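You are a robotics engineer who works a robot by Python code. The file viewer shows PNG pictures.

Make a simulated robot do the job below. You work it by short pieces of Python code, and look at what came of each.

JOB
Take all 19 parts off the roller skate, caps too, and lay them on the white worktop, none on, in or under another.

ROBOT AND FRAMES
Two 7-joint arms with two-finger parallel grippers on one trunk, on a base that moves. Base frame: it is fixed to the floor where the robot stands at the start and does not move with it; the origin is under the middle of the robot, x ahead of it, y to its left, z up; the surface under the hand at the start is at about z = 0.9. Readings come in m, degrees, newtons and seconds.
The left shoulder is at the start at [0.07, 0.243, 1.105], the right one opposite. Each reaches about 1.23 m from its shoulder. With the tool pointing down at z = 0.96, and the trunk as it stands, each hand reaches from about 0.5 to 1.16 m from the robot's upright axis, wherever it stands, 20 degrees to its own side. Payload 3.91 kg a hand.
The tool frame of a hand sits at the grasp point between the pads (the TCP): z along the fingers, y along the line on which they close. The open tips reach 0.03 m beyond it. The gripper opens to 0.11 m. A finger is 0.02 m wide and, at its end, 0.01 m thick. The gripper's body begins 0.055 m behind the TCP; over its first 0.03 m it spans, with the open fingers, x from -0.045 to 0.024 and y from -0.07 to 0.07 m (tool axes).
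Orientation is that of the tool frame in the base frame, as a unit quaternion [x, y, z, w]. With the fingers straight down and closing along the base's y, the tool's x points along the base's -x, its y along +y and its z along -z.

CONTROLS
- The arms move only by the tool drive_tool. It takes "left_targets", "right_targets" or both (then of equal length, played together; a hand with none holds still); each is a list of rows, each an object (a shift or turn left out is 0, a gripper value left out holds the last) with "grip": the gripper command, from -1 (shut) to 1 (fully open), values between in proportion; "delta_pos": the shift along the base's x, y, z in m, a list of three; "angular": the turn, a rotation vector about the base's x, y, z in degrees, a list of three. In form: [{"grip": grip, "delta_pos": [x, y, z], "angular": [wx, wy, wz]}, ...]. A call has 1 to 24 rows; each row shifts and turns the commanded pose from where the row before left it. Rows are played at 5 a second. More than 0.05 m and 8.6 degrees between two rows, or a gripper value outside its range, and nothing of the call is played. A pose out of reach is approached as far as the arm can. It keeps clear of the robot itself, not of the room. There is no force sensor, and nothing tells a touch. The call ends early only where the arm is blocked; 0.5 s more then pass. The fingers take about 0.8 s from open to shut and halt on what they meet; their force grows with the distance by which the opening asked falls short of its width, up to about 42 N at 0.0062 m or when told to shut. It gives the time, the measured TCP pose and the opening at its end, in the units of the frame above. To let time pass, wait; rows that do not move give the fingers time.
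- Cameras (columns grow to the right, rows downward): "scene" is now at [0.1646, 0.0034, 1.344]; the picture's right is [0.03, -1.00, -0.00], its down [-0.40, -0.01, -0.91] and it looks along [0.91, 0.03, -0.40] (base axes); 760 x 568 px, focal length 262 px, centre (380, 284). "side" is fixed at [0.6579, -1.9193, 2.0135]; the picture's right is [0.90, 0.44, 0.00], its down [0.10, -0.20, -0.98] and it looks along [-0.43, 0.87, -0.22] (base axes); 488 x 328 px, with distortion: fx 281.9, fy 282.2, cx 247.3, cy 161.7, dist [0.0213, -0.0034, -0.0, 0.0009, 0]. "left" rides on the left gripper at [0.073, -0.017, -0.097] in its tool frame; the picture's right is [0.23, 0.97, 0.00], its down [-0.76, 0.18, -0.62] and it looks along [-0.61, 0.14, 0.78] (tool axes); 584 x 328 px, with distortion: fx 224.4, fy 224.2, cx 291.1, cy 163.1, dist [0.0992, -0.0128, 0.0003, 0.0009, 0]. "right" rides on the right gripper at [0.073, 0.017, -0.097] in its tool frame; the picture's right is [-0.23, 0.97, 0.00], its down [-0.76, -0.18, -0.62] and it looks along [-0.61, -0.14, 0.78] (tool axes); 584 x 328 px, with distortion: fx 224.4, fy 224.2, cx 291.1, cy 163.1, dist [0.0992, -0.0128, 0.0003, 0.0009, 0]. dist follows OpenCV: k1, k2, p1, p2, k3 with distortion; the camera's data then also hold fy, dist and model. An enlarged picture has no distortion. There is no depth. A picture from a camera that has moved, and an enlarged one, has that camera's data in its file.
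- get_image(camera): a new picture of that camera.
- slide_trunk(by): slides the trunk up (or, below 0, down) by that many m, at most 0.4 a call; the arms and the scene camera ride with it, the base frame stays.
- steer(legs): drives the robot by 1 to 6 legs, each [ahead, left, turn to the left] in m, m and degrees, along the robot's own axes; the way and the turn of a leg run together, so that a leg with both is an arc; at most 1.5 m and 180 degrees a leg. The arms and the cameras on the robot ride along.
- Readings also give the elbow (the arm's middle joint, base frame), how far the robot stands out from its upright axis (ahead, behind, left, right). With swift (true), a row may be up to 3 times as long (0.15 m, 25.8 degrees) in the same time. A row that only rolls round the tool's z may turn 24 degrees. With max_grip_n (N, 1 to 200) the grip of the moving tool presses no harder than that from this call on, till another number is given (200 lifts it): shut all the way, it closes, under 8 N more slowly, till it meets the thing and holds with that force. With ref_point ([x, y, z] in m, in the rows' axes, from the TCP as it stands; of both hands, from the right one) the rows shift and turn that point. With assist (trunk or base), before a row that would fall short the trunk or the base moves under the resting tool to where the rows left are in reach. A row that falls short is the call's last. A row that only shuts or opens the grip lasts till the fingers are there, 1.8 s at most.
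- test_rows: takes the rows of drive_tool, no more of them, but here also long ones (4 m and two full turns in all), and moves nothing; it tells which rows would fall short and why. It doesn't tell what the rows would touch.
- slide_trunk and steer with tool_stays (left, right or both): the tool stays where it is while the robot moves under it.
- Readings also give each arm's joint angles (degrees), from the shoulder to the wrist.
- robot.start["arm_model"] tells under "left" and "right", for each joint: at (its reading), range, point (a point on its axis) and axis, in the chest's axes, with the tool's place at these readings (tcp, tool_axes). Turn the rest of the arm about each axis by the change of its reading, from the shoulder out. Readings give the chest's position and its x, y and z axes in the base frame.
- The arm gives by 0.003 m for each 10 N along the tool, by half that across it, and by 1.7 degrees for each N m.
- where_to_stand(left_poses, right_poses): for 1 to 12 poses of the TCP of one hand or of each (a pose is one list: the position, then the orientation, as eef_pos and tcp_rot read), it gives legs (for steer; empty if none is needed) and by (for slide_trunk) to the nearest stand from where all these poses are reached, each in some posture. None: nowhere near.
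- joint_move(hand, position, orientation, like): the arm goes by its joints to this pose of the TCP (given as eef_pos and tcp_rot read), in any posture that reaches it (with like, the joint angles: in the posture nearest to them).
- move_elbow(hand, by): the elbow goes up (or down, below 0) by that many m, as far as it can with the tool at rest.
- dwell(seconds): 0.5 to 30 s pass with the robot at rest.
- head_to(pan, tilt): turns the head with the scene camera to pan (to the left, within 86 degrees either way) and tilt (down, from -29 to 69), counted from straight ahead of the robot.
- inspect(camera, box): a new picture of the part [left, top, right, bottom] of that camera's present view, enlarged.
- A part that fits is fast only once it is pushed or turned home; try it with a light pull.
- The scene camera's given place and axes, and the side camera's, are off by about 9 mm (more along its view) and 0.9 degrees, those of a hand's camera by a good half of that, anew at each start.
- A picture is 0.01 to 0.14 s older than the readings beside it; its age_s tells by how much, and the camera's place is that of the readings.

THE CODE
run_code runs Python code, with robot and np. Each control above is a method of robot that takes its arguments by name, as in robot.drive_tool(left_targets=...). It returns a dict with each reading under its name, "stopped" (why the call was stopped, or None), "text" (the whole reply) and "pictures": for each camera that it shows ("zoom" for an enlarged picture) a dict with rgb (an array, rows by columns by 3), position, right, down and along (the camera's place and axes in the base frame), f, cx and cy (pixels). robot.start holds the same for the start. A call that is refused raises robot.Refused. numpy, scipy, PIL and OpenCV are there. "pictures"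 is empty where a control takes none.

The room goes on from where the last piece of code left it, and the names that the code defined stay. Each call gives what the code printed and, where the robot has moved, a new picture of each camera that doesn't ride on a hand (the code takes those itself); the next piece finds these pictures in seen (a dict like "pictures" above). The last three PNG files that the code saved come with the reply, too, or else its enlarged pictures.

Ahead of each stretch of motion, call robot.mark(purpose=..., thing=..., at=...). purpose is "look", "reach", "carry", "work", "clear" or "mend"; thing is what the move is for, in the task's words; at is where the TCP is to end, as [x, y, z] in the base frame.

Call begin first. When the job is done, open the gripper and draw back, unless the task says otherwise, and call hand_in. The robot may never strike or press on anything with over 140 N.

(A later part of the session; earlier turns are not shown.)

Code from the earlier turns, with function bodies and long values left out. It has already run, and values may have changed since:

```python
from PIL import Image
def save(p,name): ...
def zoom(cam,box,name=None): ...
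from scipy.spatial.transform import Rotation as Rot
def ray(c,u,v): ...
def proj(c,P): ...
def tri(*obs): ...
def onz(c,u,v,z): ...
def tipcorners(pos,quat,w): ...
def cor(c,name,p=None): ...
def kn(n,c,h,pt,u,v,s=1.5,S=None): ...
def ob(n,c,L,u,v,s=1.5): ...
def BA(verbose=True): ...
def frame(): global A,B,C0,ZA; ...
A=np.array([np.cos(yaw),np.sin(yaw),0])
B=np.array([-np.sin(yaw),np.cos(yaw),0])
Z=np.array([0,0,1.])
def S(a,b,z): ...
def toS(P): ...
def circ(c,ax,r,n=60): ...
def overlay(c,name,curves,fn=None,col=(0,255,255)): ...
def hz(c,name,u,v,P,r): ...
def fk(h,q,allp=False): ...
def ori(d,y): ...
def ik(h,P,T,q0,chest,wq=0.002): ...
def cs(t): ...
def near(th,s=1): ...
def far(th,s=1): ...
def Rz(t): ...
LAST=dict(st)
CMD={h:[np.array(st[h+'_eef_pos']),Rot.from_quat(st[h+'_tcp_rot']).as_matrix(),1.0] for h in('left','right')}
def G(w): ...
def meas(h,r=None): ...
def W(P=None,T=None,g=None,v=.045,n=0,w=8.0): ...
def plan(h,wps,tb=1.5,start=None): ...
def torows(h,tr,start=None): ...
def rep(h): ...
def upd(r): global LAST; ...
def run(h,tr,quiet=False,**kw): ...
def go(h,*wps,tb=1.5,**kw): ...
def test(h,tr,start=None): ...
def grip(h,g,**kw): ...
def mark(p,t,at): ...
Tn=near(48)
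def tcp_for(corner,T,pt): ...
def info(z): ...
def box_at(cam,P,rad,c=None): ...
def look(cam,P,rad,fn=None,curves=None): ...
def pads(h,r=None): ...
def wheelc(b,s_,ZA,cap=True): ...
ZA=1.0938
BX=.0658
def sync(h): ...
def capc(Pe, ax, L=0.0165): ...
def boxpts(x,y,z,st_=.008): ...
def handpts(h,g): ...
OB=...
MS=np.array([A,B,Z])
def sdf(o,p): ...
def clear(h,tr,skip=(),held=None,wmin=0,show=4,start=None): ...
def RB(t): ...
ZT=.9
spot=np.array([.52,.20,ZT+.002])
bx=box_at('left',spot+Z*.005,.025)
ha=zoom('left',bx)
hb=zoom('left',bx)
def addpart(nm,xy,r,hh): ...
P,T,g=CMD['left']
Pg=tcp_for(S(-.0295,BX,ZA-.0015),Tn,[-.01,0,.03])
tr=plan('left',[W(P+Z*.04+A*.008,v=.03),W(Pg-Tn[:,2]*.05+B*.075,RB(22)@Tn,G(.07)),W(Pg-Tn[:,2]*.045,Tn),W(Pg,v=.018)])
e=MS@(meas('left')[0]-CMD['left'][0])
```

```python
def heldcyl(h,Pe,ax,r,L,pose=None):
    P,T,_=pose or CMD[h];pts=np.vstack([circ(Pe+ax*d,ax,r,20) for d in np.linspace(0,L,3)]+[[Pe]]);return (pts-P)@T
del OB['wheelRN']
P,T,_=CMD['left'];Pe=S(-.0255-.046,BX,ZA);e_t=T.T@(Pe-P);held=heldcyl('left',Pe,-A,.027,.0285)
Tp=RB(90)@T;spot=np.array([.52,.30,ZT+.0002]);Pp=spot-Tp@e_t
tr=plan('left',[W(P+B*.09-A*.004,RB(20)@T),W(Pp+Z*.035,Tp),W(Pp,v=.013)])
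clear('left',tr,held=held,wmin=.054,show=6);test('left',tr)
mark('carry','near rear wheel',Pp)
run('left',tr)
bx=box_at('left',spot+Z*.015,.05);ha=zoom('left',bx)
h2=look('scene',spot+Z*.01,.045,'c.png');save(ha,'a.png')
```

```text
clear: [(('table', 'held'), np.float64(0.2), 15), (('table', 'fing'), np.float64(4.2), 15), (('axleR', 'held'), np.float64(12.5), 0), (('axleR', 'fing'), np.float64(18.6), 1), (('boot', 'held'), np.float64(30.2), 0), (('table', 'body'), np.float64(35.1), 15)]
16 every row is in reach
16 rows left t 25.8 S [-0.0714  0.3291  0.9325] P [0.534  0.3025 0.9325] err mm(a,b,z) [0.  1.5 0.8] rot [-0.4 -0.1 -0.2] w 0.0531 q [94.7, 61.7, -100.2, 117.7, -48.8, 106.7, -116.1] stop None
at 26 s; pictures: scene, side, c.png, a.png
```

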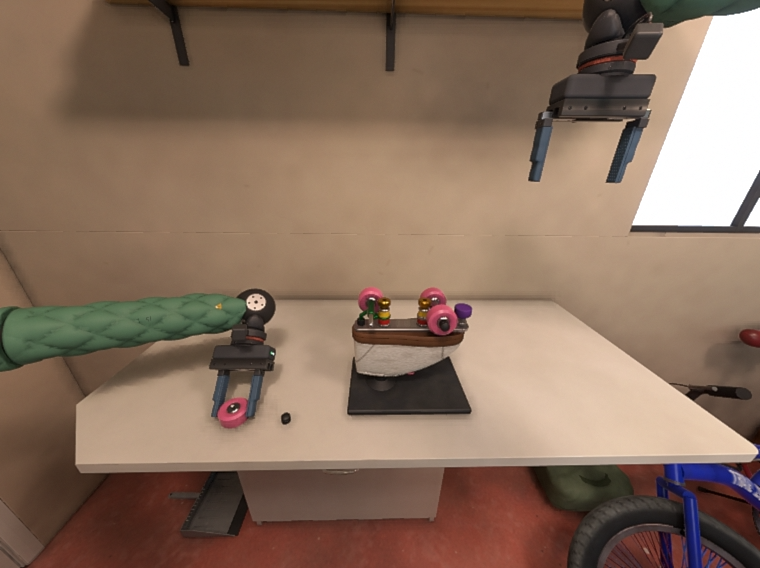

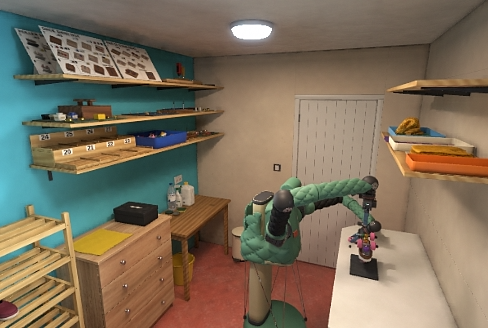

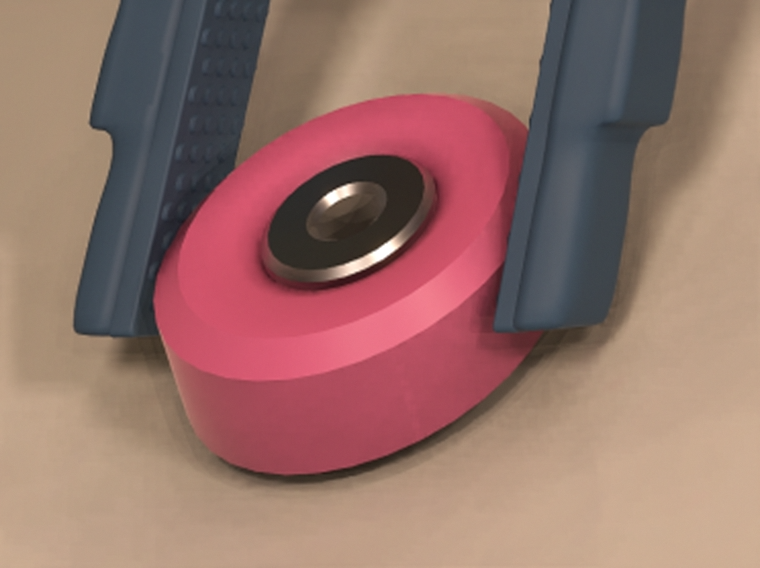

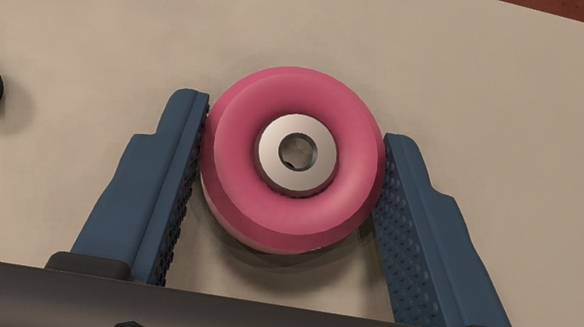

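```python
mark('clear','near rear wheel',CMD['left'][0]+Z*.05)
grip('left',G(.068))
addpart('wheelRN',spot,.027,.029)
Tf=far(48)
P,T,g=CMD['left']
Pg=tcp_for(S(.0560,BX,ZA-.0005),Tf,[.01,0,.03]);Ppre=Pg-Tf[:,2]*.022
tr=plan('left',[W(P+Z*.045+A*.01,v=.03),W(Pg-Tf[:,2]*.045+B*.06,Tf,G(.036)),W(Pg-Tf[:,2]*.04),W(Ppre,v=.02)])
clear('left',tr,show=6);test('left',tr+plan('left',[W(Pg),W(Pg+A*.03)],start=tr[-1]))
mark('reach','far rear axle cap',Pg)
run('left',tr)
h4=look('left',S(.04,BX-.015,ZA),.04,'a.png',wheelc(BX,1,ZA));save(h4,'c.png')
h2=look('side',S(.04,BX,ZA),.05,'b.png',pads('left')+wheelc(BX,1,ZA))
```

```text
left t 26.6 S [-0.0713  0.3291  0.9327] P [0.5341 0.3025 0.9327] err mm(a,b,z) [0.1 1.5 1. ] rot [-0.4 -0.1 -0. ] w 0.0678 q [94.7, 61.7, -100.1, 117.7, -48.8, 106.8, -116.1] stop None
clear: [(('t_wheelRN', 'fing'), np.float64(6.2), 1), (('table', 'fing'), np.float64(8.9), 0), (('capRF', 'fing'), np.float64(13.7), 12), (('wheelRF', 'fing'), np.float64(16.4), 12), (('axleR', 'fing'), np.float64(23.6), 12), (('table', 'body'), np.float64(39.8), 0)]
16 every row is in reach
13 rows left t 30.3 S [0.0985 0.0663 1.1269] P [0.7222 0.0525 1.1269] err mm(a,b,z) [0.3 0.5 1.6] rot [-0.1  0.2 -0.2] w 0.0361 q [109.7, 28.0, -100.7, 87.0, -34.7, 108.3, -112.6] stop None
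at 30 s; pictures: scene, side, a.png, c.png, b.png
```

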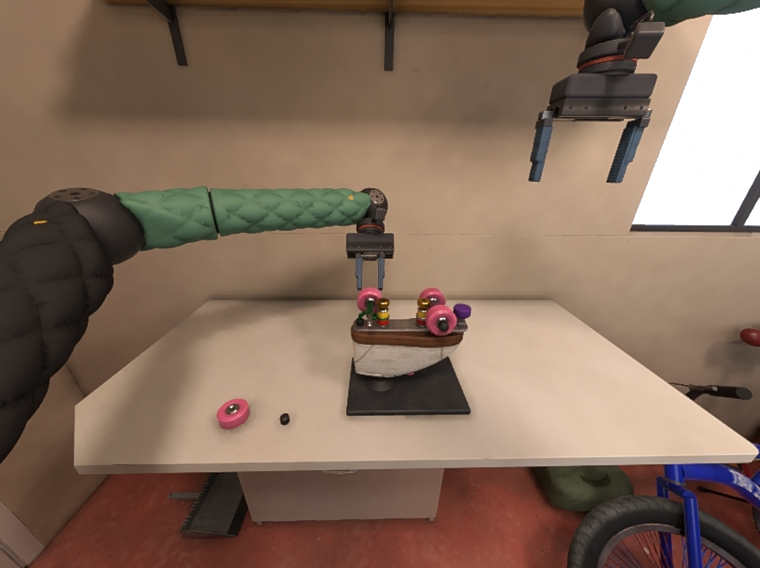

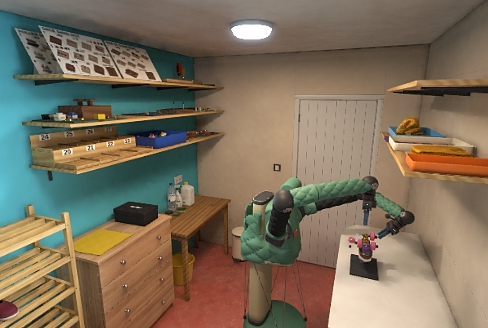

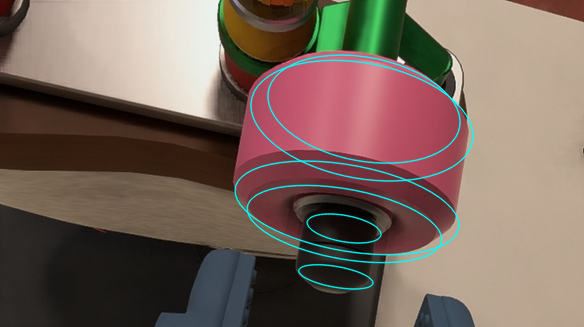

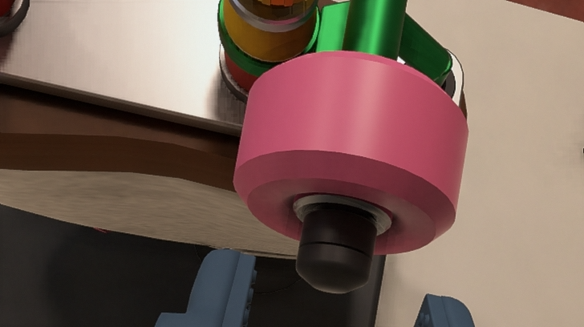

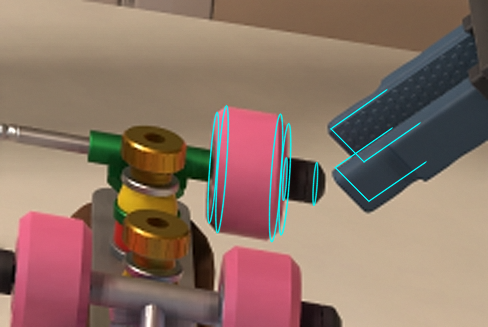

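```python
Pg=tcp_for(S(.0553,BX-.0005,ZA-.001),Tf,[.01,0,.03])
go('left',W(Pg,g=G(.03),v=.012),tb=1)
grip('left',-1)
h4=look('left',S(.055,BX,ZA),.025,'a.png')
assert .014<LAST['left_gripper_width']<.02
mark('work','far rear axle cap',Pg+A*.018)
go('left',W(Pg+A*.005,v=.003),W(Pg+A*.018,v=.008),tb=1)
P,T,_=CMD['left'];corner=P+T@np.array([.01,0,.03]);Pe=corner-A*.0015;Pe[2]=ZA
h2=look('side',S(.07,.066,ZA+.005),.03,'b.png',capc(Pe,A))
h5=look('left',S(.065,BX,ZA),.025,'c.png',capc(Pe,A))
```

```text
3 rows left t 31.3 S [0.0839 0.0658 1.1111] P [0.7077 0.051  1.1111] err mm(a,b,z) [1.1 0.5 2.7] rot [-0.   0.2 -0.3] w 0.0301 q [108.9, 28.8, -100.7, 89.8, -35.2, 106.5, -111.6] stop None
left t 31.9 S [0.0842 0.0656 1.1108] P [0.708  0.0508 1.1108] err mm(a,b,z) [1.4 0.3 2.4] rot [ 0.1 -0.3 -0.2] w 0.0167 q [109.0, 28.9, -100.7, 89.9, -35.6, 106.3, -111.6] stop None
5 rows left t 33.2 S [0.1006 0.0662 1.1101] P [0.7243 0.0526 1.1101] err mm(a,b,z) [-0.2  0.9  1.7] rot [ 0.  -0.3 -0.2] w 0.0167 q [108.8, 27.9, -101.0, 87.1, -35.9, 107.6, -113.1] stop None
at 33 s; pictures: scene, side, a.png, b.png, c.png
```

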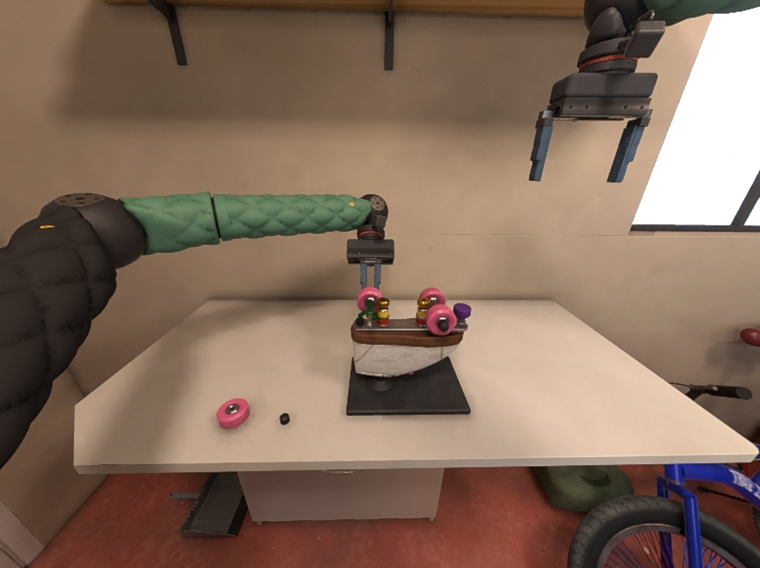

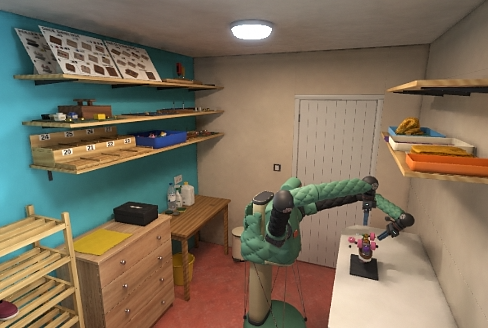

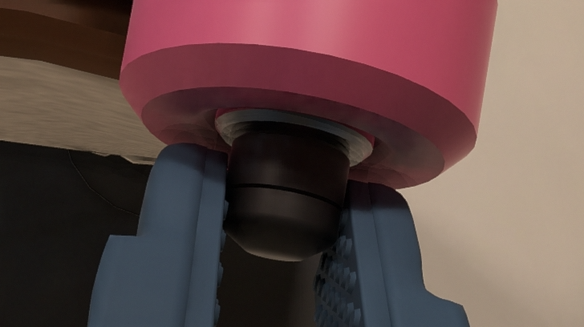

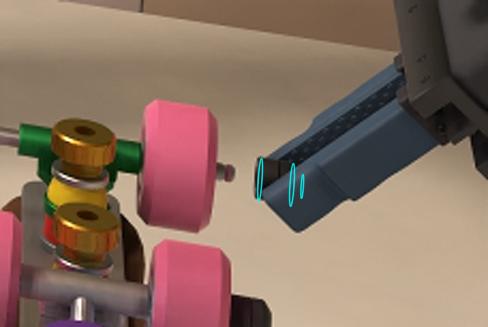

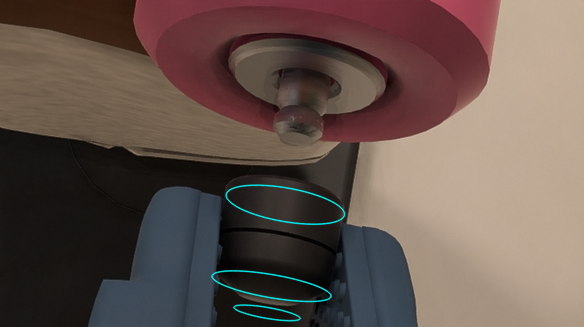

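```python
del OB['capRF']
P,T,_=CMD['left'];Pe=corner-A*.0028;Pe[2]=ZA-.0015;e_t=T.T@(Pe-P);e_t[1]=0;held=heldcyl('left',Pe,A,.009,.016)
Tp=RB(-90)@T;spot=np.array([.76,.20,ZT-.0002]);Pp=spot-Tp@e_t
tr=plan('left',[W(P+B*.10+A*.004,RB(-18)@T),W(Pp+Z*.035,Tp),W(Pp,v=.012)])
clear('left',tr,held=held,wmin=.018,show=7);test('left',tr)
```

```text
clear: [(('table', 'held'), np.float64(-0.2), 15), (('table', 'fing'), np.float64(2.6), 15), (('axleR', 'held'), np.float64(11.1), 0), (('axleR', 'fing'), np.float64(14.0), 0), (('wheelRF', 'held'), np.float64(16.7), 0), (('table', 'body'), np.float64(18.4), 15), (('wheelRF', 'fing'), np.float64(19.7), 0)]
16 every row is in reach
at 33 s; pictures: scene, side
```

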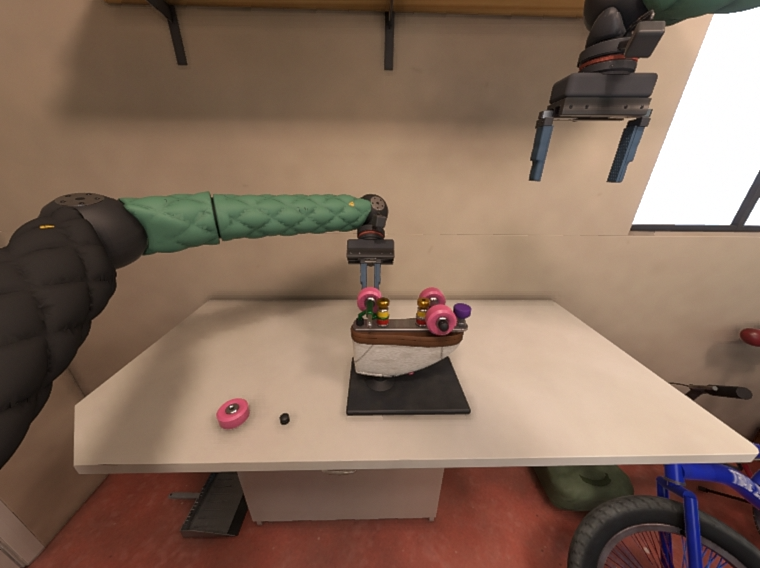

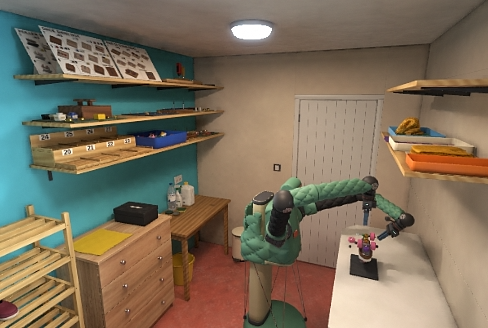

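```python
mark('carry','far rear axle cap',Pp)
run('left',tr)
bx=box_at('left',spot+Z*.007,.025);ha=zoom('left',bx);save(ha,'a.png')
h2=look('side',spot+Z*.03-A*.06,.09,'b.png')
```

```text
16 rows left t 37.4 S [0.1313 0.2112 0.9318] P [0.7446 0.1994 0.9318] err mm(a,b,z) [0.7 0.5 1.7] rot [ 0.  -0.1  0.1] w 0.0167 q [106.6, 51.1, -114.3, 127.3, -139.1, 71.1, -86.3] stop None
at 37 s; pictures: scene, side, a.png, b.png
```

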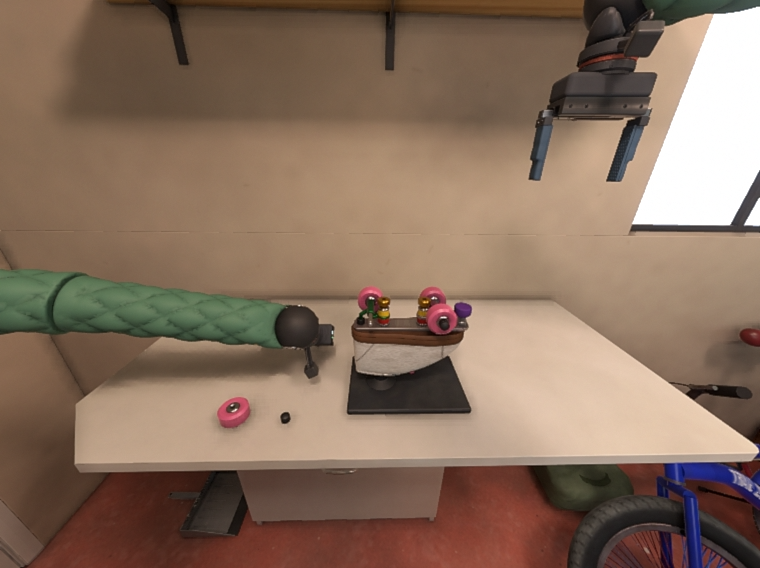

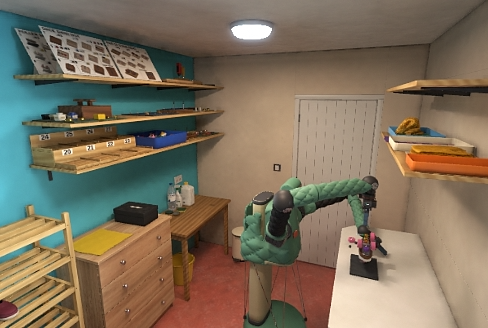

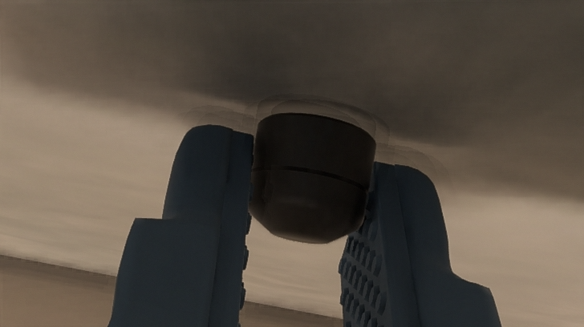

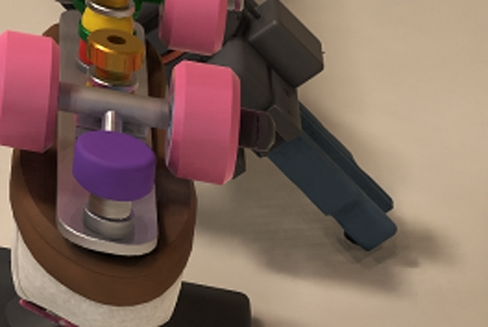

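```python
CMD['left'][0]=CMD['left'][0]+Z*.0011+B*.0004
run('left',[(Pp,Tp,-1)])
ha=zoom('left',bx)
mark('clear','far rear axle cap',Pp+Z*.05)
grip('left',G(.034))
hb=zoom('left',bx)
Image.fromarray(np.vstack([ha['rgb'],hb['rgb']])).save('c.png')
addpart('capRF',spot,.009,.016)
P,T,g=CMD['left']
Pg=tcp_for(S(.0290,BX-.0003,ZA-.0015),Tf,[.01,0,.03])
tr=plan('left',[W(P+Z*.04-A*.008,v=.03),W(Pg-Tf[:,2]*.05+B*.085,RB(-22)@Tf,G(.07)),W(Pg-Tf[:,2]*.045,Tf),W(Pg,v=.018)])
clear('left',tr,show=6);test('left',tr)
```

```text
1 rows left t 37.9 S [0.1317 0.2099 0.9296] P [0.7451 0.1981 0.9296] err mm(a,b,z) [ 1.1 -0.8 -0.5] rot [ 0.  -0.1  0.1] w 0.0167 q [106.5, 50.9, -114.3, 127.3, -139.3, 71.1, -86.2] stop None
left t 38.5 S [0.1306 0.2098 0.9306] P [0.744  0.1979 0.9306] err mm(a,b,z) [-0.  -1.   0.5] rot [ 0.1 -0.1 -0.1] w 0.0336 q [106.5, 50.9, -114.2, 127.3, -139.1, 71.1, -86.3] stop None
clear: [(('table', 'fing'), np.float64(7.6), 0), (('wheelRF', 'fing'), np.float64(7.7), 15), (('t_capRF', 'fing'), np.float64(8.0), 0), (('stackR', 'fing'), np.float64(17.0), 16), (('table', 'body'), np.float64(23.3), 0), (('axleR', 'fing'), np.float64(23.9), 12)]
17 every row is in reach
at 39 s; pictures: scene, side, c.png
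```

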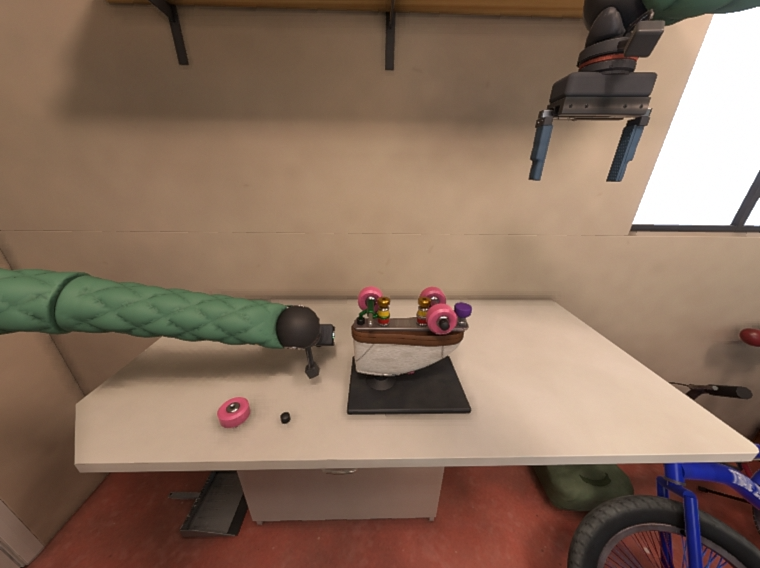

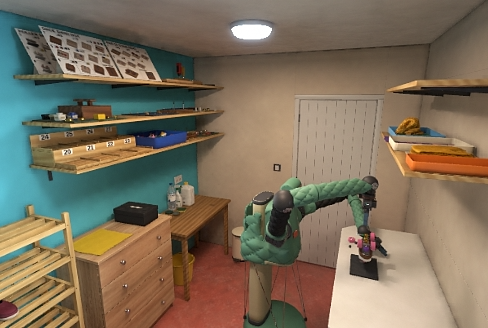

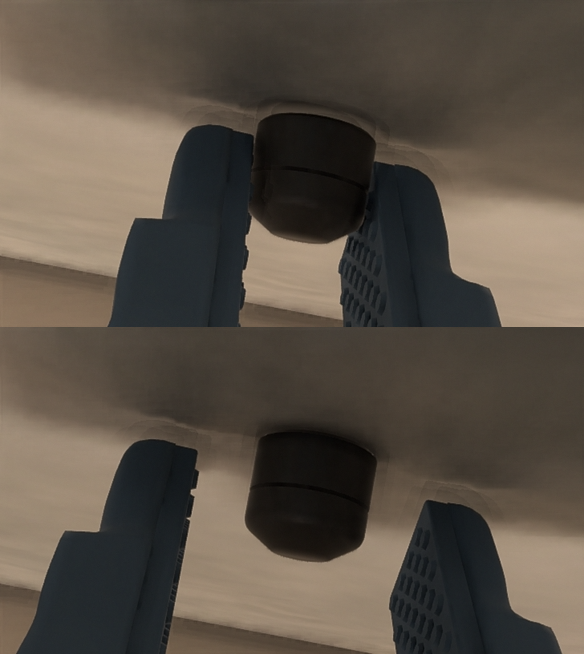

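```python
mark('reach','far rear wheel',Pg)
run('left',tr)
h4=look('left',S(.04,BX,ZA),.05,'a.png',wheelc(BX,1,ZA,False)+pads('left'))
grip('left',-1)
assert .050<LAST['left_gripper_width']<.056
mark('work','far rear wheel',Pg+A*.046)
go('left',W(Pg+A*.005,v=.005),W(Pg+A*.046,v=.014),tb=1)
h2=look('side',S(.06,BX,ZA),.05,'b.png',[c+A*.046 for c in wheelc(BX,1,ZA,False)])
h5=look('left',S(.08,BX,ZA),.04,'c.png',[c+A*.046 for c in wheelc(BX,1,ZA,False)])
```

```text
17 rows left t 43.1 S [0.0572 0.0639 1.1076] P [0.6812 0.0472 1.1076] err mm(a,b,z) [ 0.7 -1.6 -0.3] rot [-0.2 -0.2 -0.4] w 0.0698 q [110.4, 29.9, -101.7, 93.8, -34.1, 103.9, -110.6] stop None
left t 44.2 S [0.0567 0.0651 1.1069] P [0.6806 0.0483 1.1069] err mm(a,b,z) [ 0.2 -0.4 -1. ] rot [ 0.1  0.1 -0.4] w 0.053 q [110.3, 29.9, -101.7, 93.9, -34.1, 104.1, -110.4] stop None
5 rows left t 45.7 S [0.1022 0.064  1.108 ] P [0.7261 0.0505 1.108 ] err mm(a,b,z) [-0.3 -1.5  0.1] rot [-0.1  0.1 -0.4] w 0.053 q [109.0, 27.6, -101.6, 86.7, -35.6, 107.6, -113.7] stop None
at 46 s; pictures: scene, side, a.png, b.png, c.png
```

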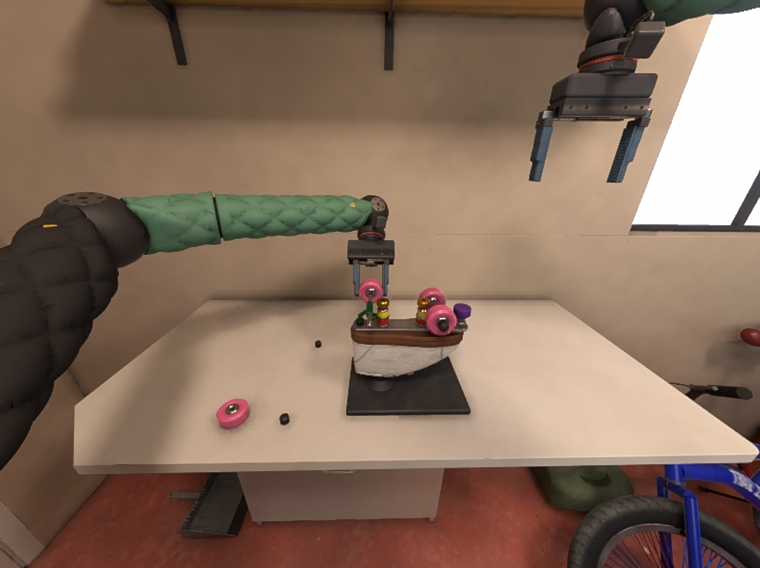

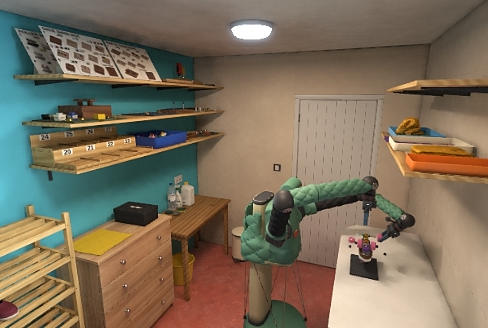

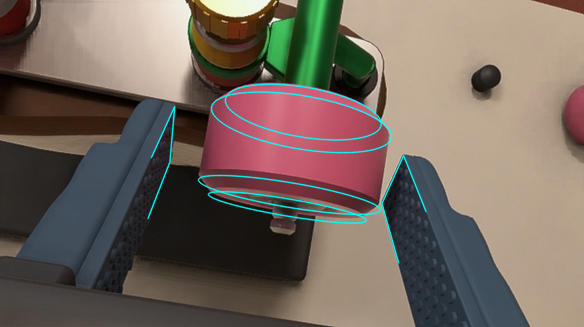

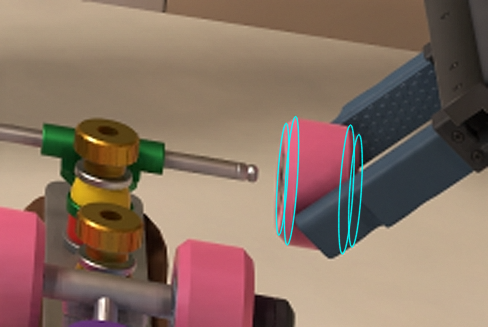

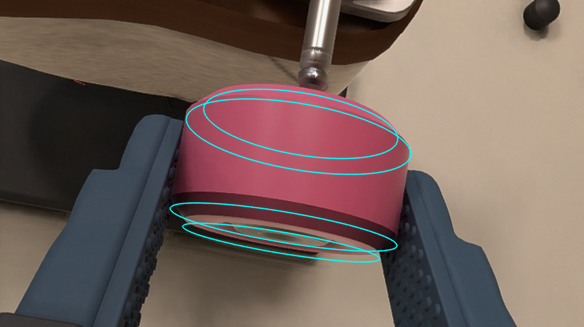

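```python
del OB['wheelRF']
CMD['left'][0]=CMD['left'][0]-B*.0007
P,T,_=CMD['left'];Pe=S(.0250+.046,BX-.001,ZA);e_t=T.T@(Pe-P);held=heldcyl('left',Pe,A,.027,.0285)
Tp=RB(-90)@T;spot=np.array([.76,.30,ZT-.0006]);Pp=spot-Tp@e_t
tr=plan('left',[W(P+B*.10+A*.004,RB(-18)@T),W(Pp+Z*.035,Tp),W(Pp,v=.012)])
clear('left',tr,held=held,wmin=.054,show=7);test('left',tr)
mark('carry','far rear wheel',Pp)
run('left',tr)
bx=box_at('left',spot+Z*.012,.04);ha=zoom('left',bx)
mark('clear','far rear wheel',Pp+Z*.05)
grip('left',G(.068))
hb=zoom('left',bx)
Image.fromarray(np.vstack([ha['rgb'],hb['rgb']])).save('c.png')
addpart('wheelRF',spot,.027,.029)
```

```text
clear: [(('table', 'held'), np.float64(-0.6), 15), (('table', 'fing'), np.float64(3.4), 15), (('axleR', 'held'), np.float64(12.2), 0), (('axleR', 'fing'), np.float64(18.4), 1), (('table', 'body'), np.float64(19.2), 15), (('boot', 'held'), np.float64(29.9), 0), (('t_wheelRN', 'body'), np.float64(42.0), 15)]
16 every row is in reach
16 rows left t 49.2 S [0.1397 0.3115 0.9304] P [0.7458 0.3    0.9304] err mm(a,b,z) [-0.1  1.  -0.5] rot [ 0.2  0.2 -0.1] w 0.053 q [106.5, 62.5, -114.6, 127.0, -139.1, 64.6, -96.3] stop None
left t 50.4 S [0.1417 0.3093 0.9317] P [0.7479 0.298  0.9317] err mm(a,b,z) [ 1.9 -1.1  0.8] rot [ 0.1  0.2 -0.2] w 0.0678 q [106.5, 62.4, -114.5, 127.0, -139.1, 64.7, -96.2] stop None
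at 50 s; pictures: scene, side, c.png
```

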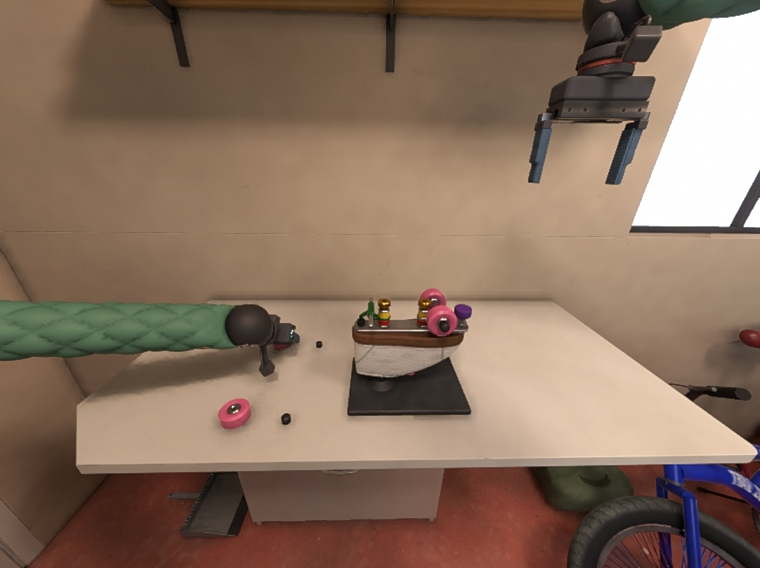

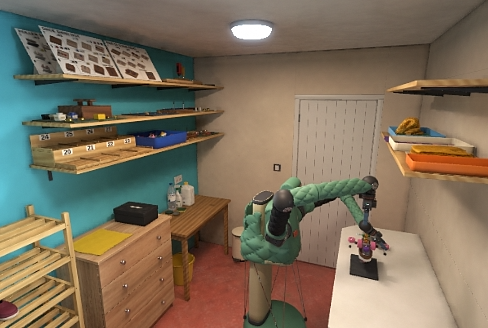

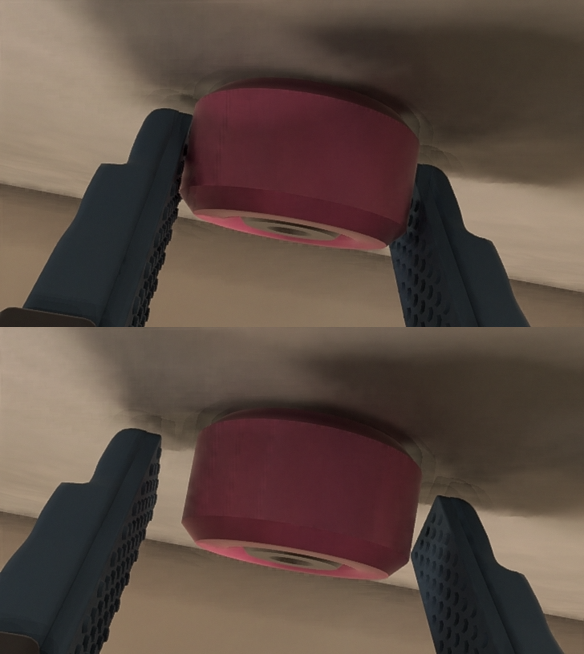

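```python
def down(yw): return Rz(yw)@near(90)
P,T,g=CMD['left']
NR=S(0,.0398,0)
Td=down(-62)
Pg=NR+Z*(1.1038+.03);Ppre=Pg+Z*.025
tr=plan('left',[W(P+Z*.045-A*.008,v=.03),W(Ppre+Z*.012+B*.07,down(-50),G(.042)),W(Ppre+Z*.012,Td),W(Ppre,v=.015)])
clear('left',tr,show=6);test('left',tr)
# long rows for the turn
rows=[dict(delta_pos=list(map(float,Pg-P)),angular=list(map(float,np.degrees(Rot.from_matrix(Td@T.T).as_rotvec()))))]+[dict(angular=[0,0,20.])]*17
print(robot.test_rows(left_targets=rows)['text'])
```

```text
clear: [(('t_wheelRF', 'fing'), np.float64(6.0), 1), (('table', 'fing'), np.float64(8.5), 0), (('stackR', 'fing'), np.float64(15.7), 13), (('table', 'body'), np.float64(24.3), 0), (('hangerR', 'fing'), np.float64(28.1), 13), (('axleR', 'fing'), np.float64(32.1), 13)]
14 every row is in reach
every row is in reach
at 50 s; pictures: scene, side
```

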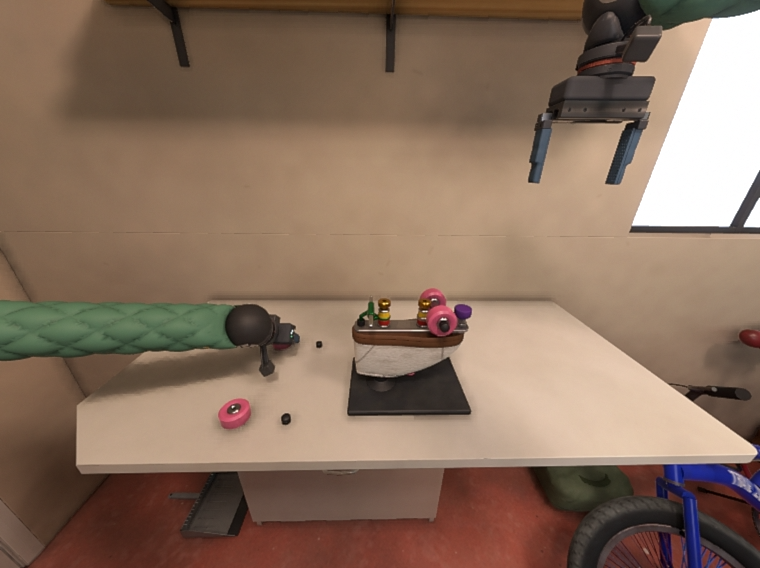

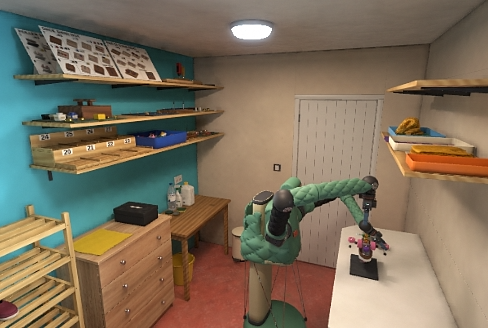

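```python
mark('reach','rear kingpin nut',Pg)
run('left',tr)
def stackc(N):
    return [circ(N+Z*z,Z,r) for z,r in[(1.1147,.004),(1.1137,.0128),(1.1048,.0128),(1.097,.0118),(1.0938,.0118),(1.0812,.0135),(1.0762,.0135),(1.0637,.013)]]
h4=look('left',NR+Z*1.095,.035,'a.png',stackc(NR));save(h4,'b.png')
h2=look('scene',NR+Z*1.10+B*.015,.05,'c.png')
```

```text
14 rows left t 54.9 S [0.002  0.0385 1.1593] P [0.6279 0.0179 1.1593] err mm(a,b,z) [ 2.  -1.3  0.5] rot [-0.   0.2 -0.4] w 0.043 q [121.6, 32.4, -98.3, 112.4, -62.3, 88.4, -160.5] stop None
at 55 s; pictures: scene, side, a.png, b.png, c.png
```

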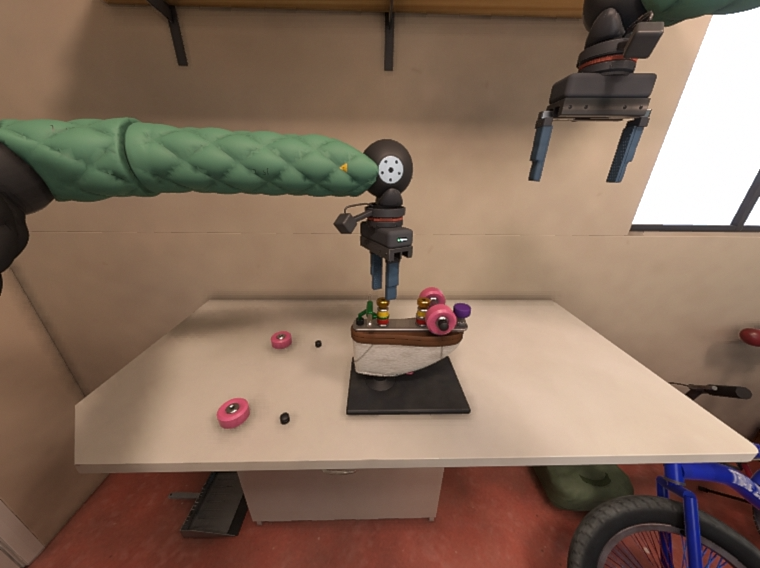

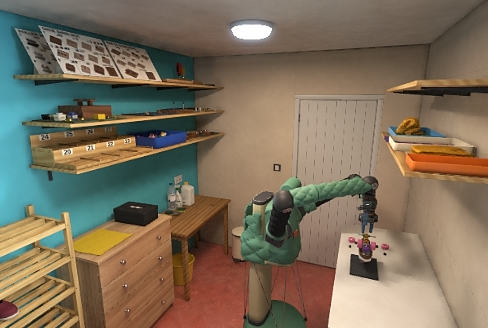

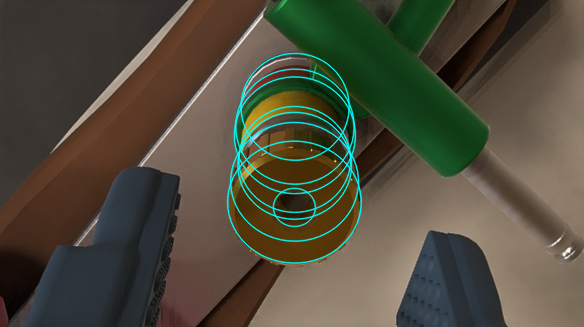

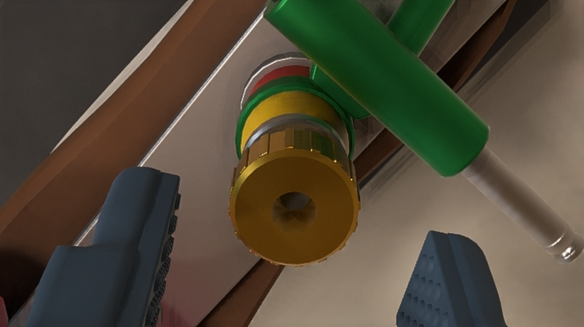

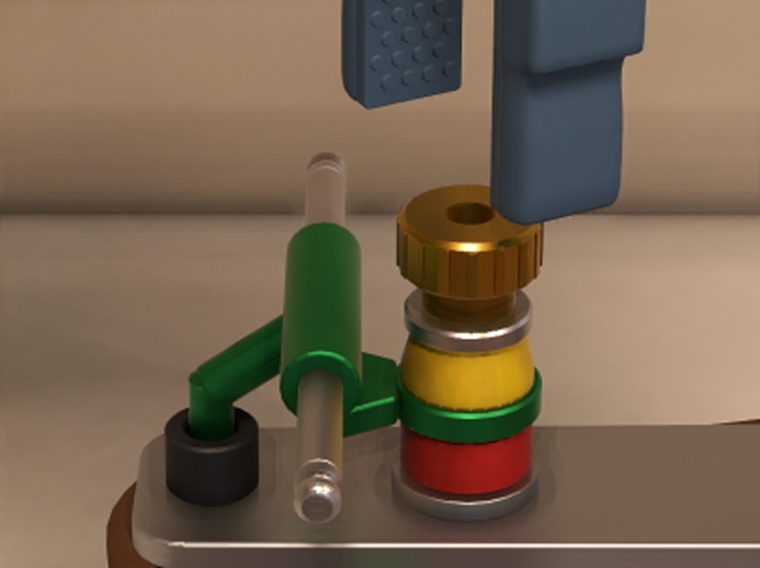

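```python
CMD['left'][0]=CMD['left'][0]+A*.0014-B*.0009
go('left',W(Pg,g=G(.038),v=.012),tb=1)
h4=look('left',NR+Z*1.105,.025,'a.png',stackc(NR)[:3]+pads('left'));save(h4,'b.png')
h2=look('scene',NR+Z*1.10+B*.015,.05,'c.png')
```

```text
4 rows left t 56.3 S [-0.001   0.04    1.1331] P [0.6248 0.0192 1.1331] err mm(a,b,z) [-1.   0.2 -0.7] rot [ 0.2  0.  -0.2] w 0.0379 q [120.1, 32.7, -98.9, 113.9, -64.2, 87.3, -159.5] stop None
at 56 s; pictures: scene, side, a.png, b.png, c.png
```

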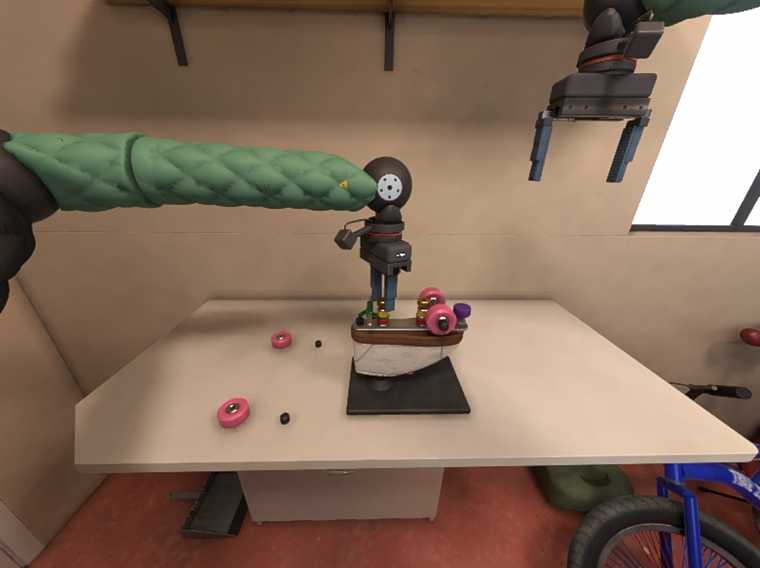

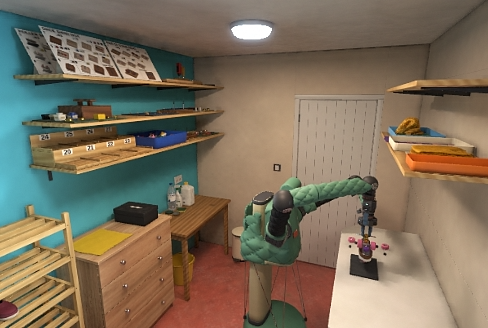

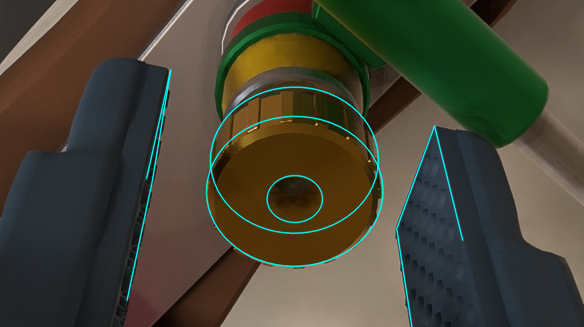

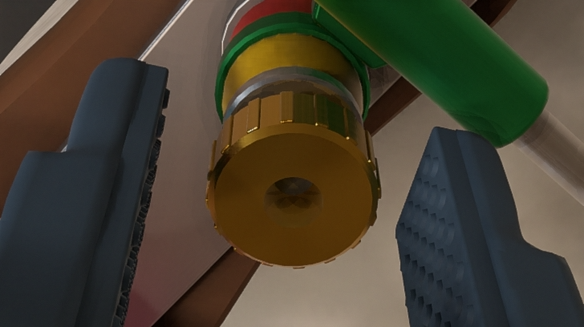

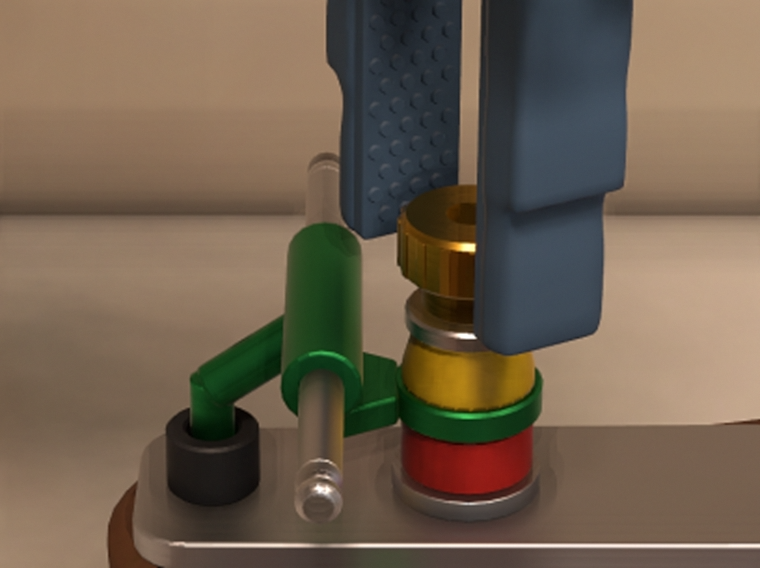

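```python
P,T=meas('left');print('nut in tool',T.T@(onz(cor(h4,'left'),293,193,1.1147)-P)*1000)
grip('left',-1)
sbx=box_at('scene',NR+Z*1.10+B*.005,.035);sa=zoom('scene',sbx)
hbx=box_at('left',NR+Z*1.10,.025);ha=zoom('left',hbx)
mark('work','rear kingpin nut',Pg+Z*.02)
go('left',W(Pg+Z*.003,v=.002),tb=.5)
sb=zoom('scene',sbx);hb=zoom('left',hbx)
Image.fromarray(np.hstack([sa['rgb'][:,150:600],sb['rgb'][:,150:600]])).save('a.png')
Image.fromarray(np.vstack([ha['rgb'],hb['rgb']])).save('b.png')
```

```text
nut in tool [ 0.1904  0.3875 18.4009]
left t 56.9 S [0.0006 0.0409 1.1339] P [0.6264 0.0202 1.1339] err mm(a,b,z) [0.6 1.1 0.1] rot [-0.3  0.2 -0.3] w 0.0226 q [120.0, 32.8, -98.7, 113.9, -64.2, 87.1, -159.7] stop None
2 rows left t 57.6 S [0.0006 0.0409 1.1339] P [0.6264 0.0202 1.1339] err mm(a,b,z) [ 0.6  1.1 -2.9] rot [-0.3  0.2 -0.3] w 0.0226 q [120.4, 32.8, -99.3, 114.1, -64.1, 86.6, -159.8] stop None
at 58 s; pictures: scene, side, a.png, b.png
```

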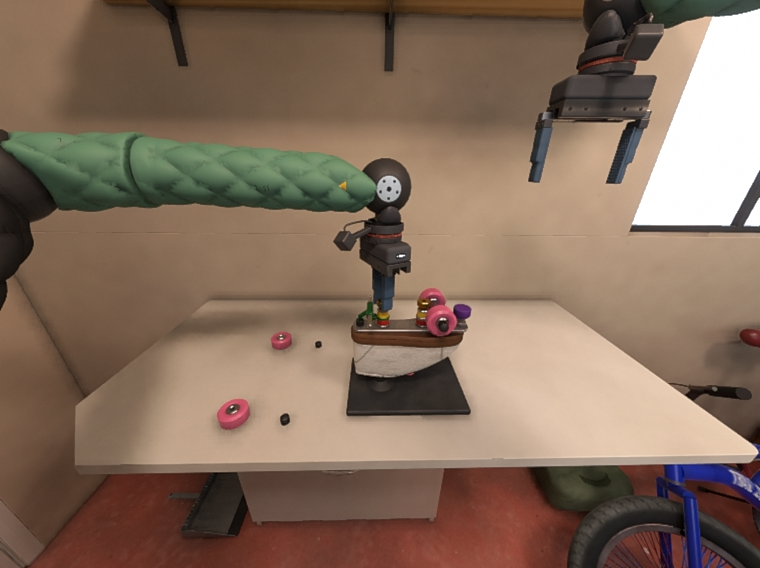

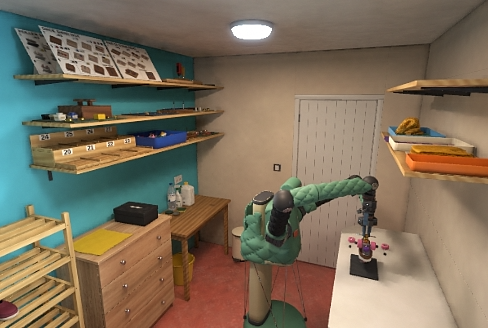

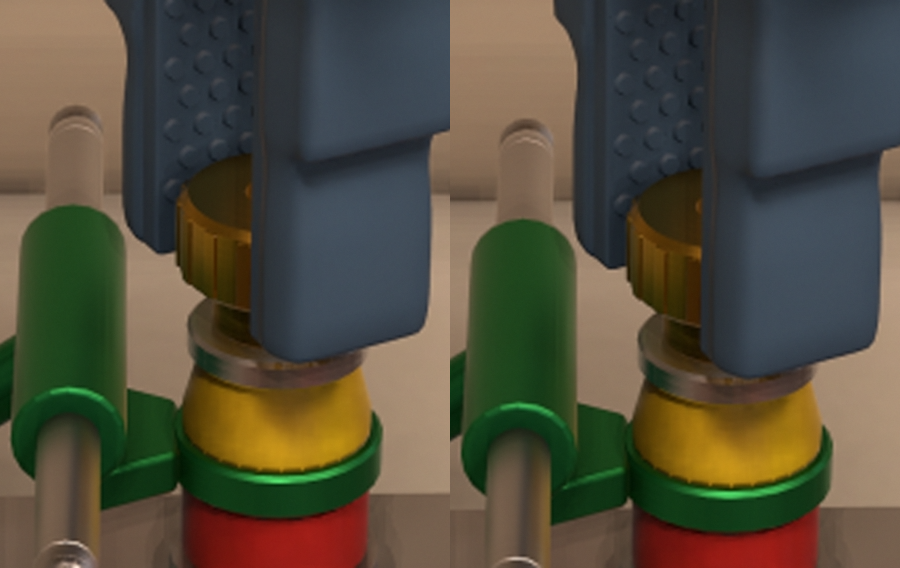

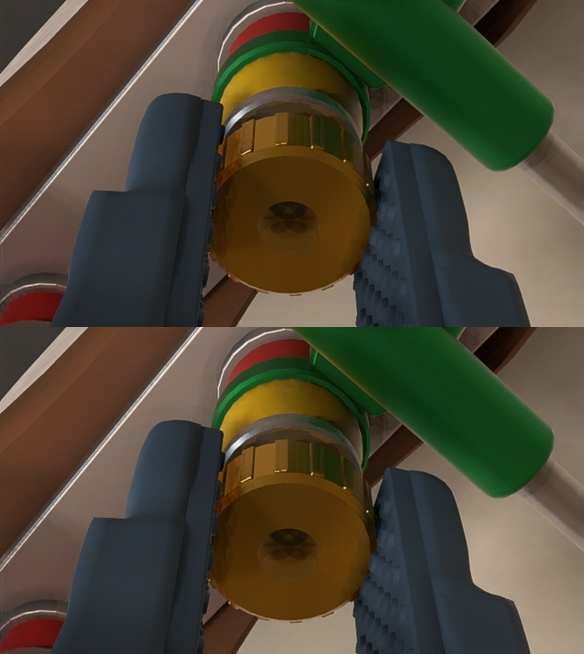

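```python
def turn(h,deg,dz=0.,step=20.,g=None):
    P,T,g0=CMD[h];g=g0 if g is None else g
    n=int(np.ceil(abs(deg)/step))+1
    wts=np.ones(n);wts[0]=wts[-1]=.5;f=np.cumsum(wts)/wts.sum()
    return [(P+Z*dz*x,Rz(deg*x)@T,g) for x in f]
run('left',turn('left',150,0))
sb=look('scene',NR+Z*1.10+B*.005,.035,'a.png');hb=look('left',NR+Z*1.10,.025,'b.png')
```

```text
9 rows left t 59.7 S [-0.0002  0.0384  1.1338] P [0.6258 0.0176 1.1338] err mm(a,b,z) [-0.2 -1.4 -3. ] rot [-0.1  0.2  0. ] w 0.022 q [140.6, 25.8, -123.2, 113.9, -49.8, 69.6, -20.7] stop None
at 60 s; pictures: scene, side, a.png, b.png
```

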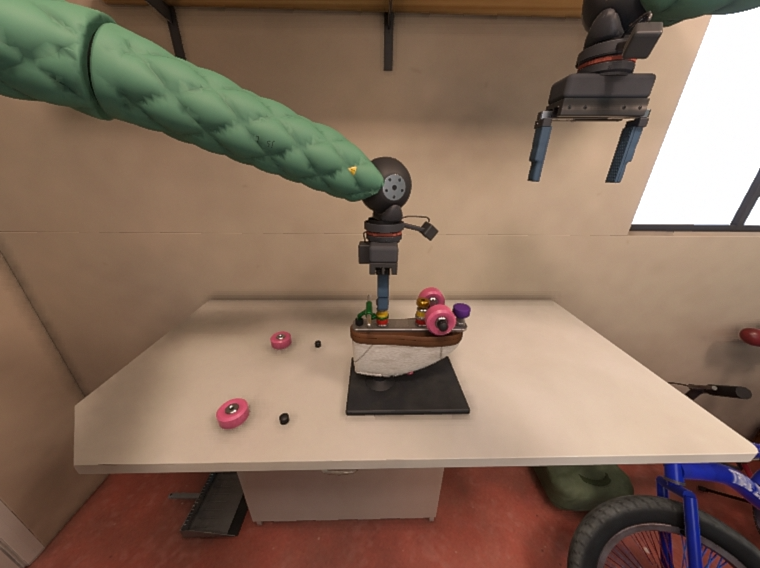

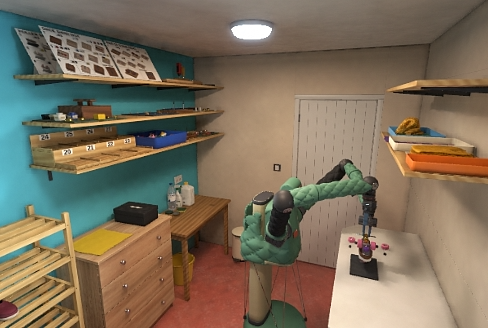

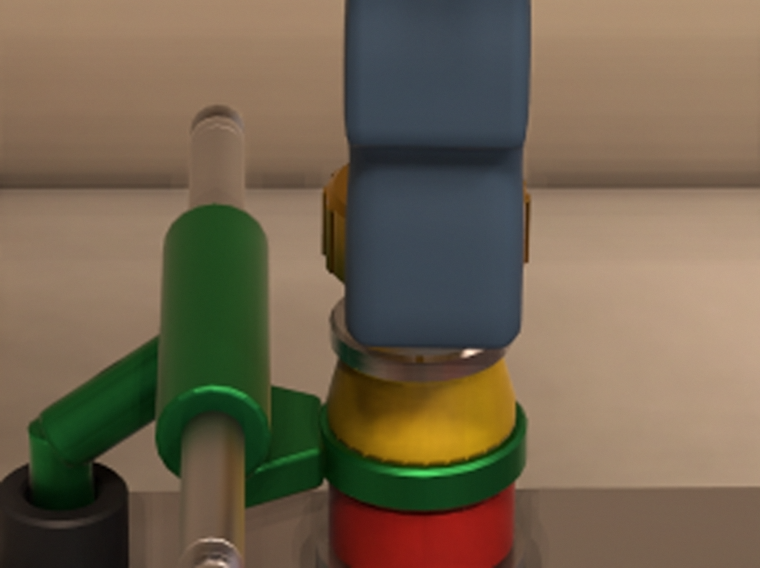

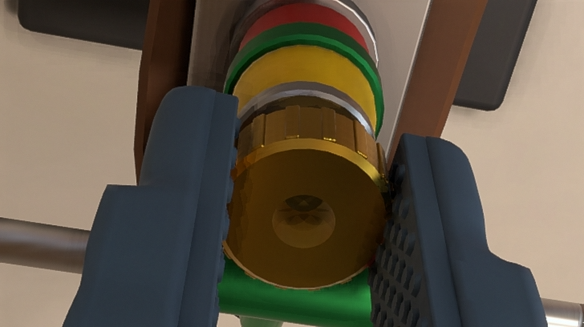

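```python
print(robot.test_rows(left_targets=torows('left',turn('left',180,.001)))['text'])
run('left',turn('left',180,.001))
sb=look('scene',NR+Z*1.10+B*.005,.035,'a.png');hb=look('left',NR+Z*1.10,.025,'b.png');sc_=look('side',NR+Z*1.10,.03,'c.png')
print(LAST['left_elbow'])
```

```text
every row is in reach
10 rows left t 62.4 S [-0.0002  0.0412  1.1355] P [0.6256 0.0204 1.1355] err mm(a,b,z) [-0.2  1.4 -2.3] rot [-0.2 -0.1 -0.2] w 0.0222 q [147.5, 21.2, -131.6, 114.1, -42.7, 63.4, 152.9] stop None
[0.3669, 0.4125, 1.5253]
at 62 s; pictures: scene, side, a.png, b.png, c.png
```

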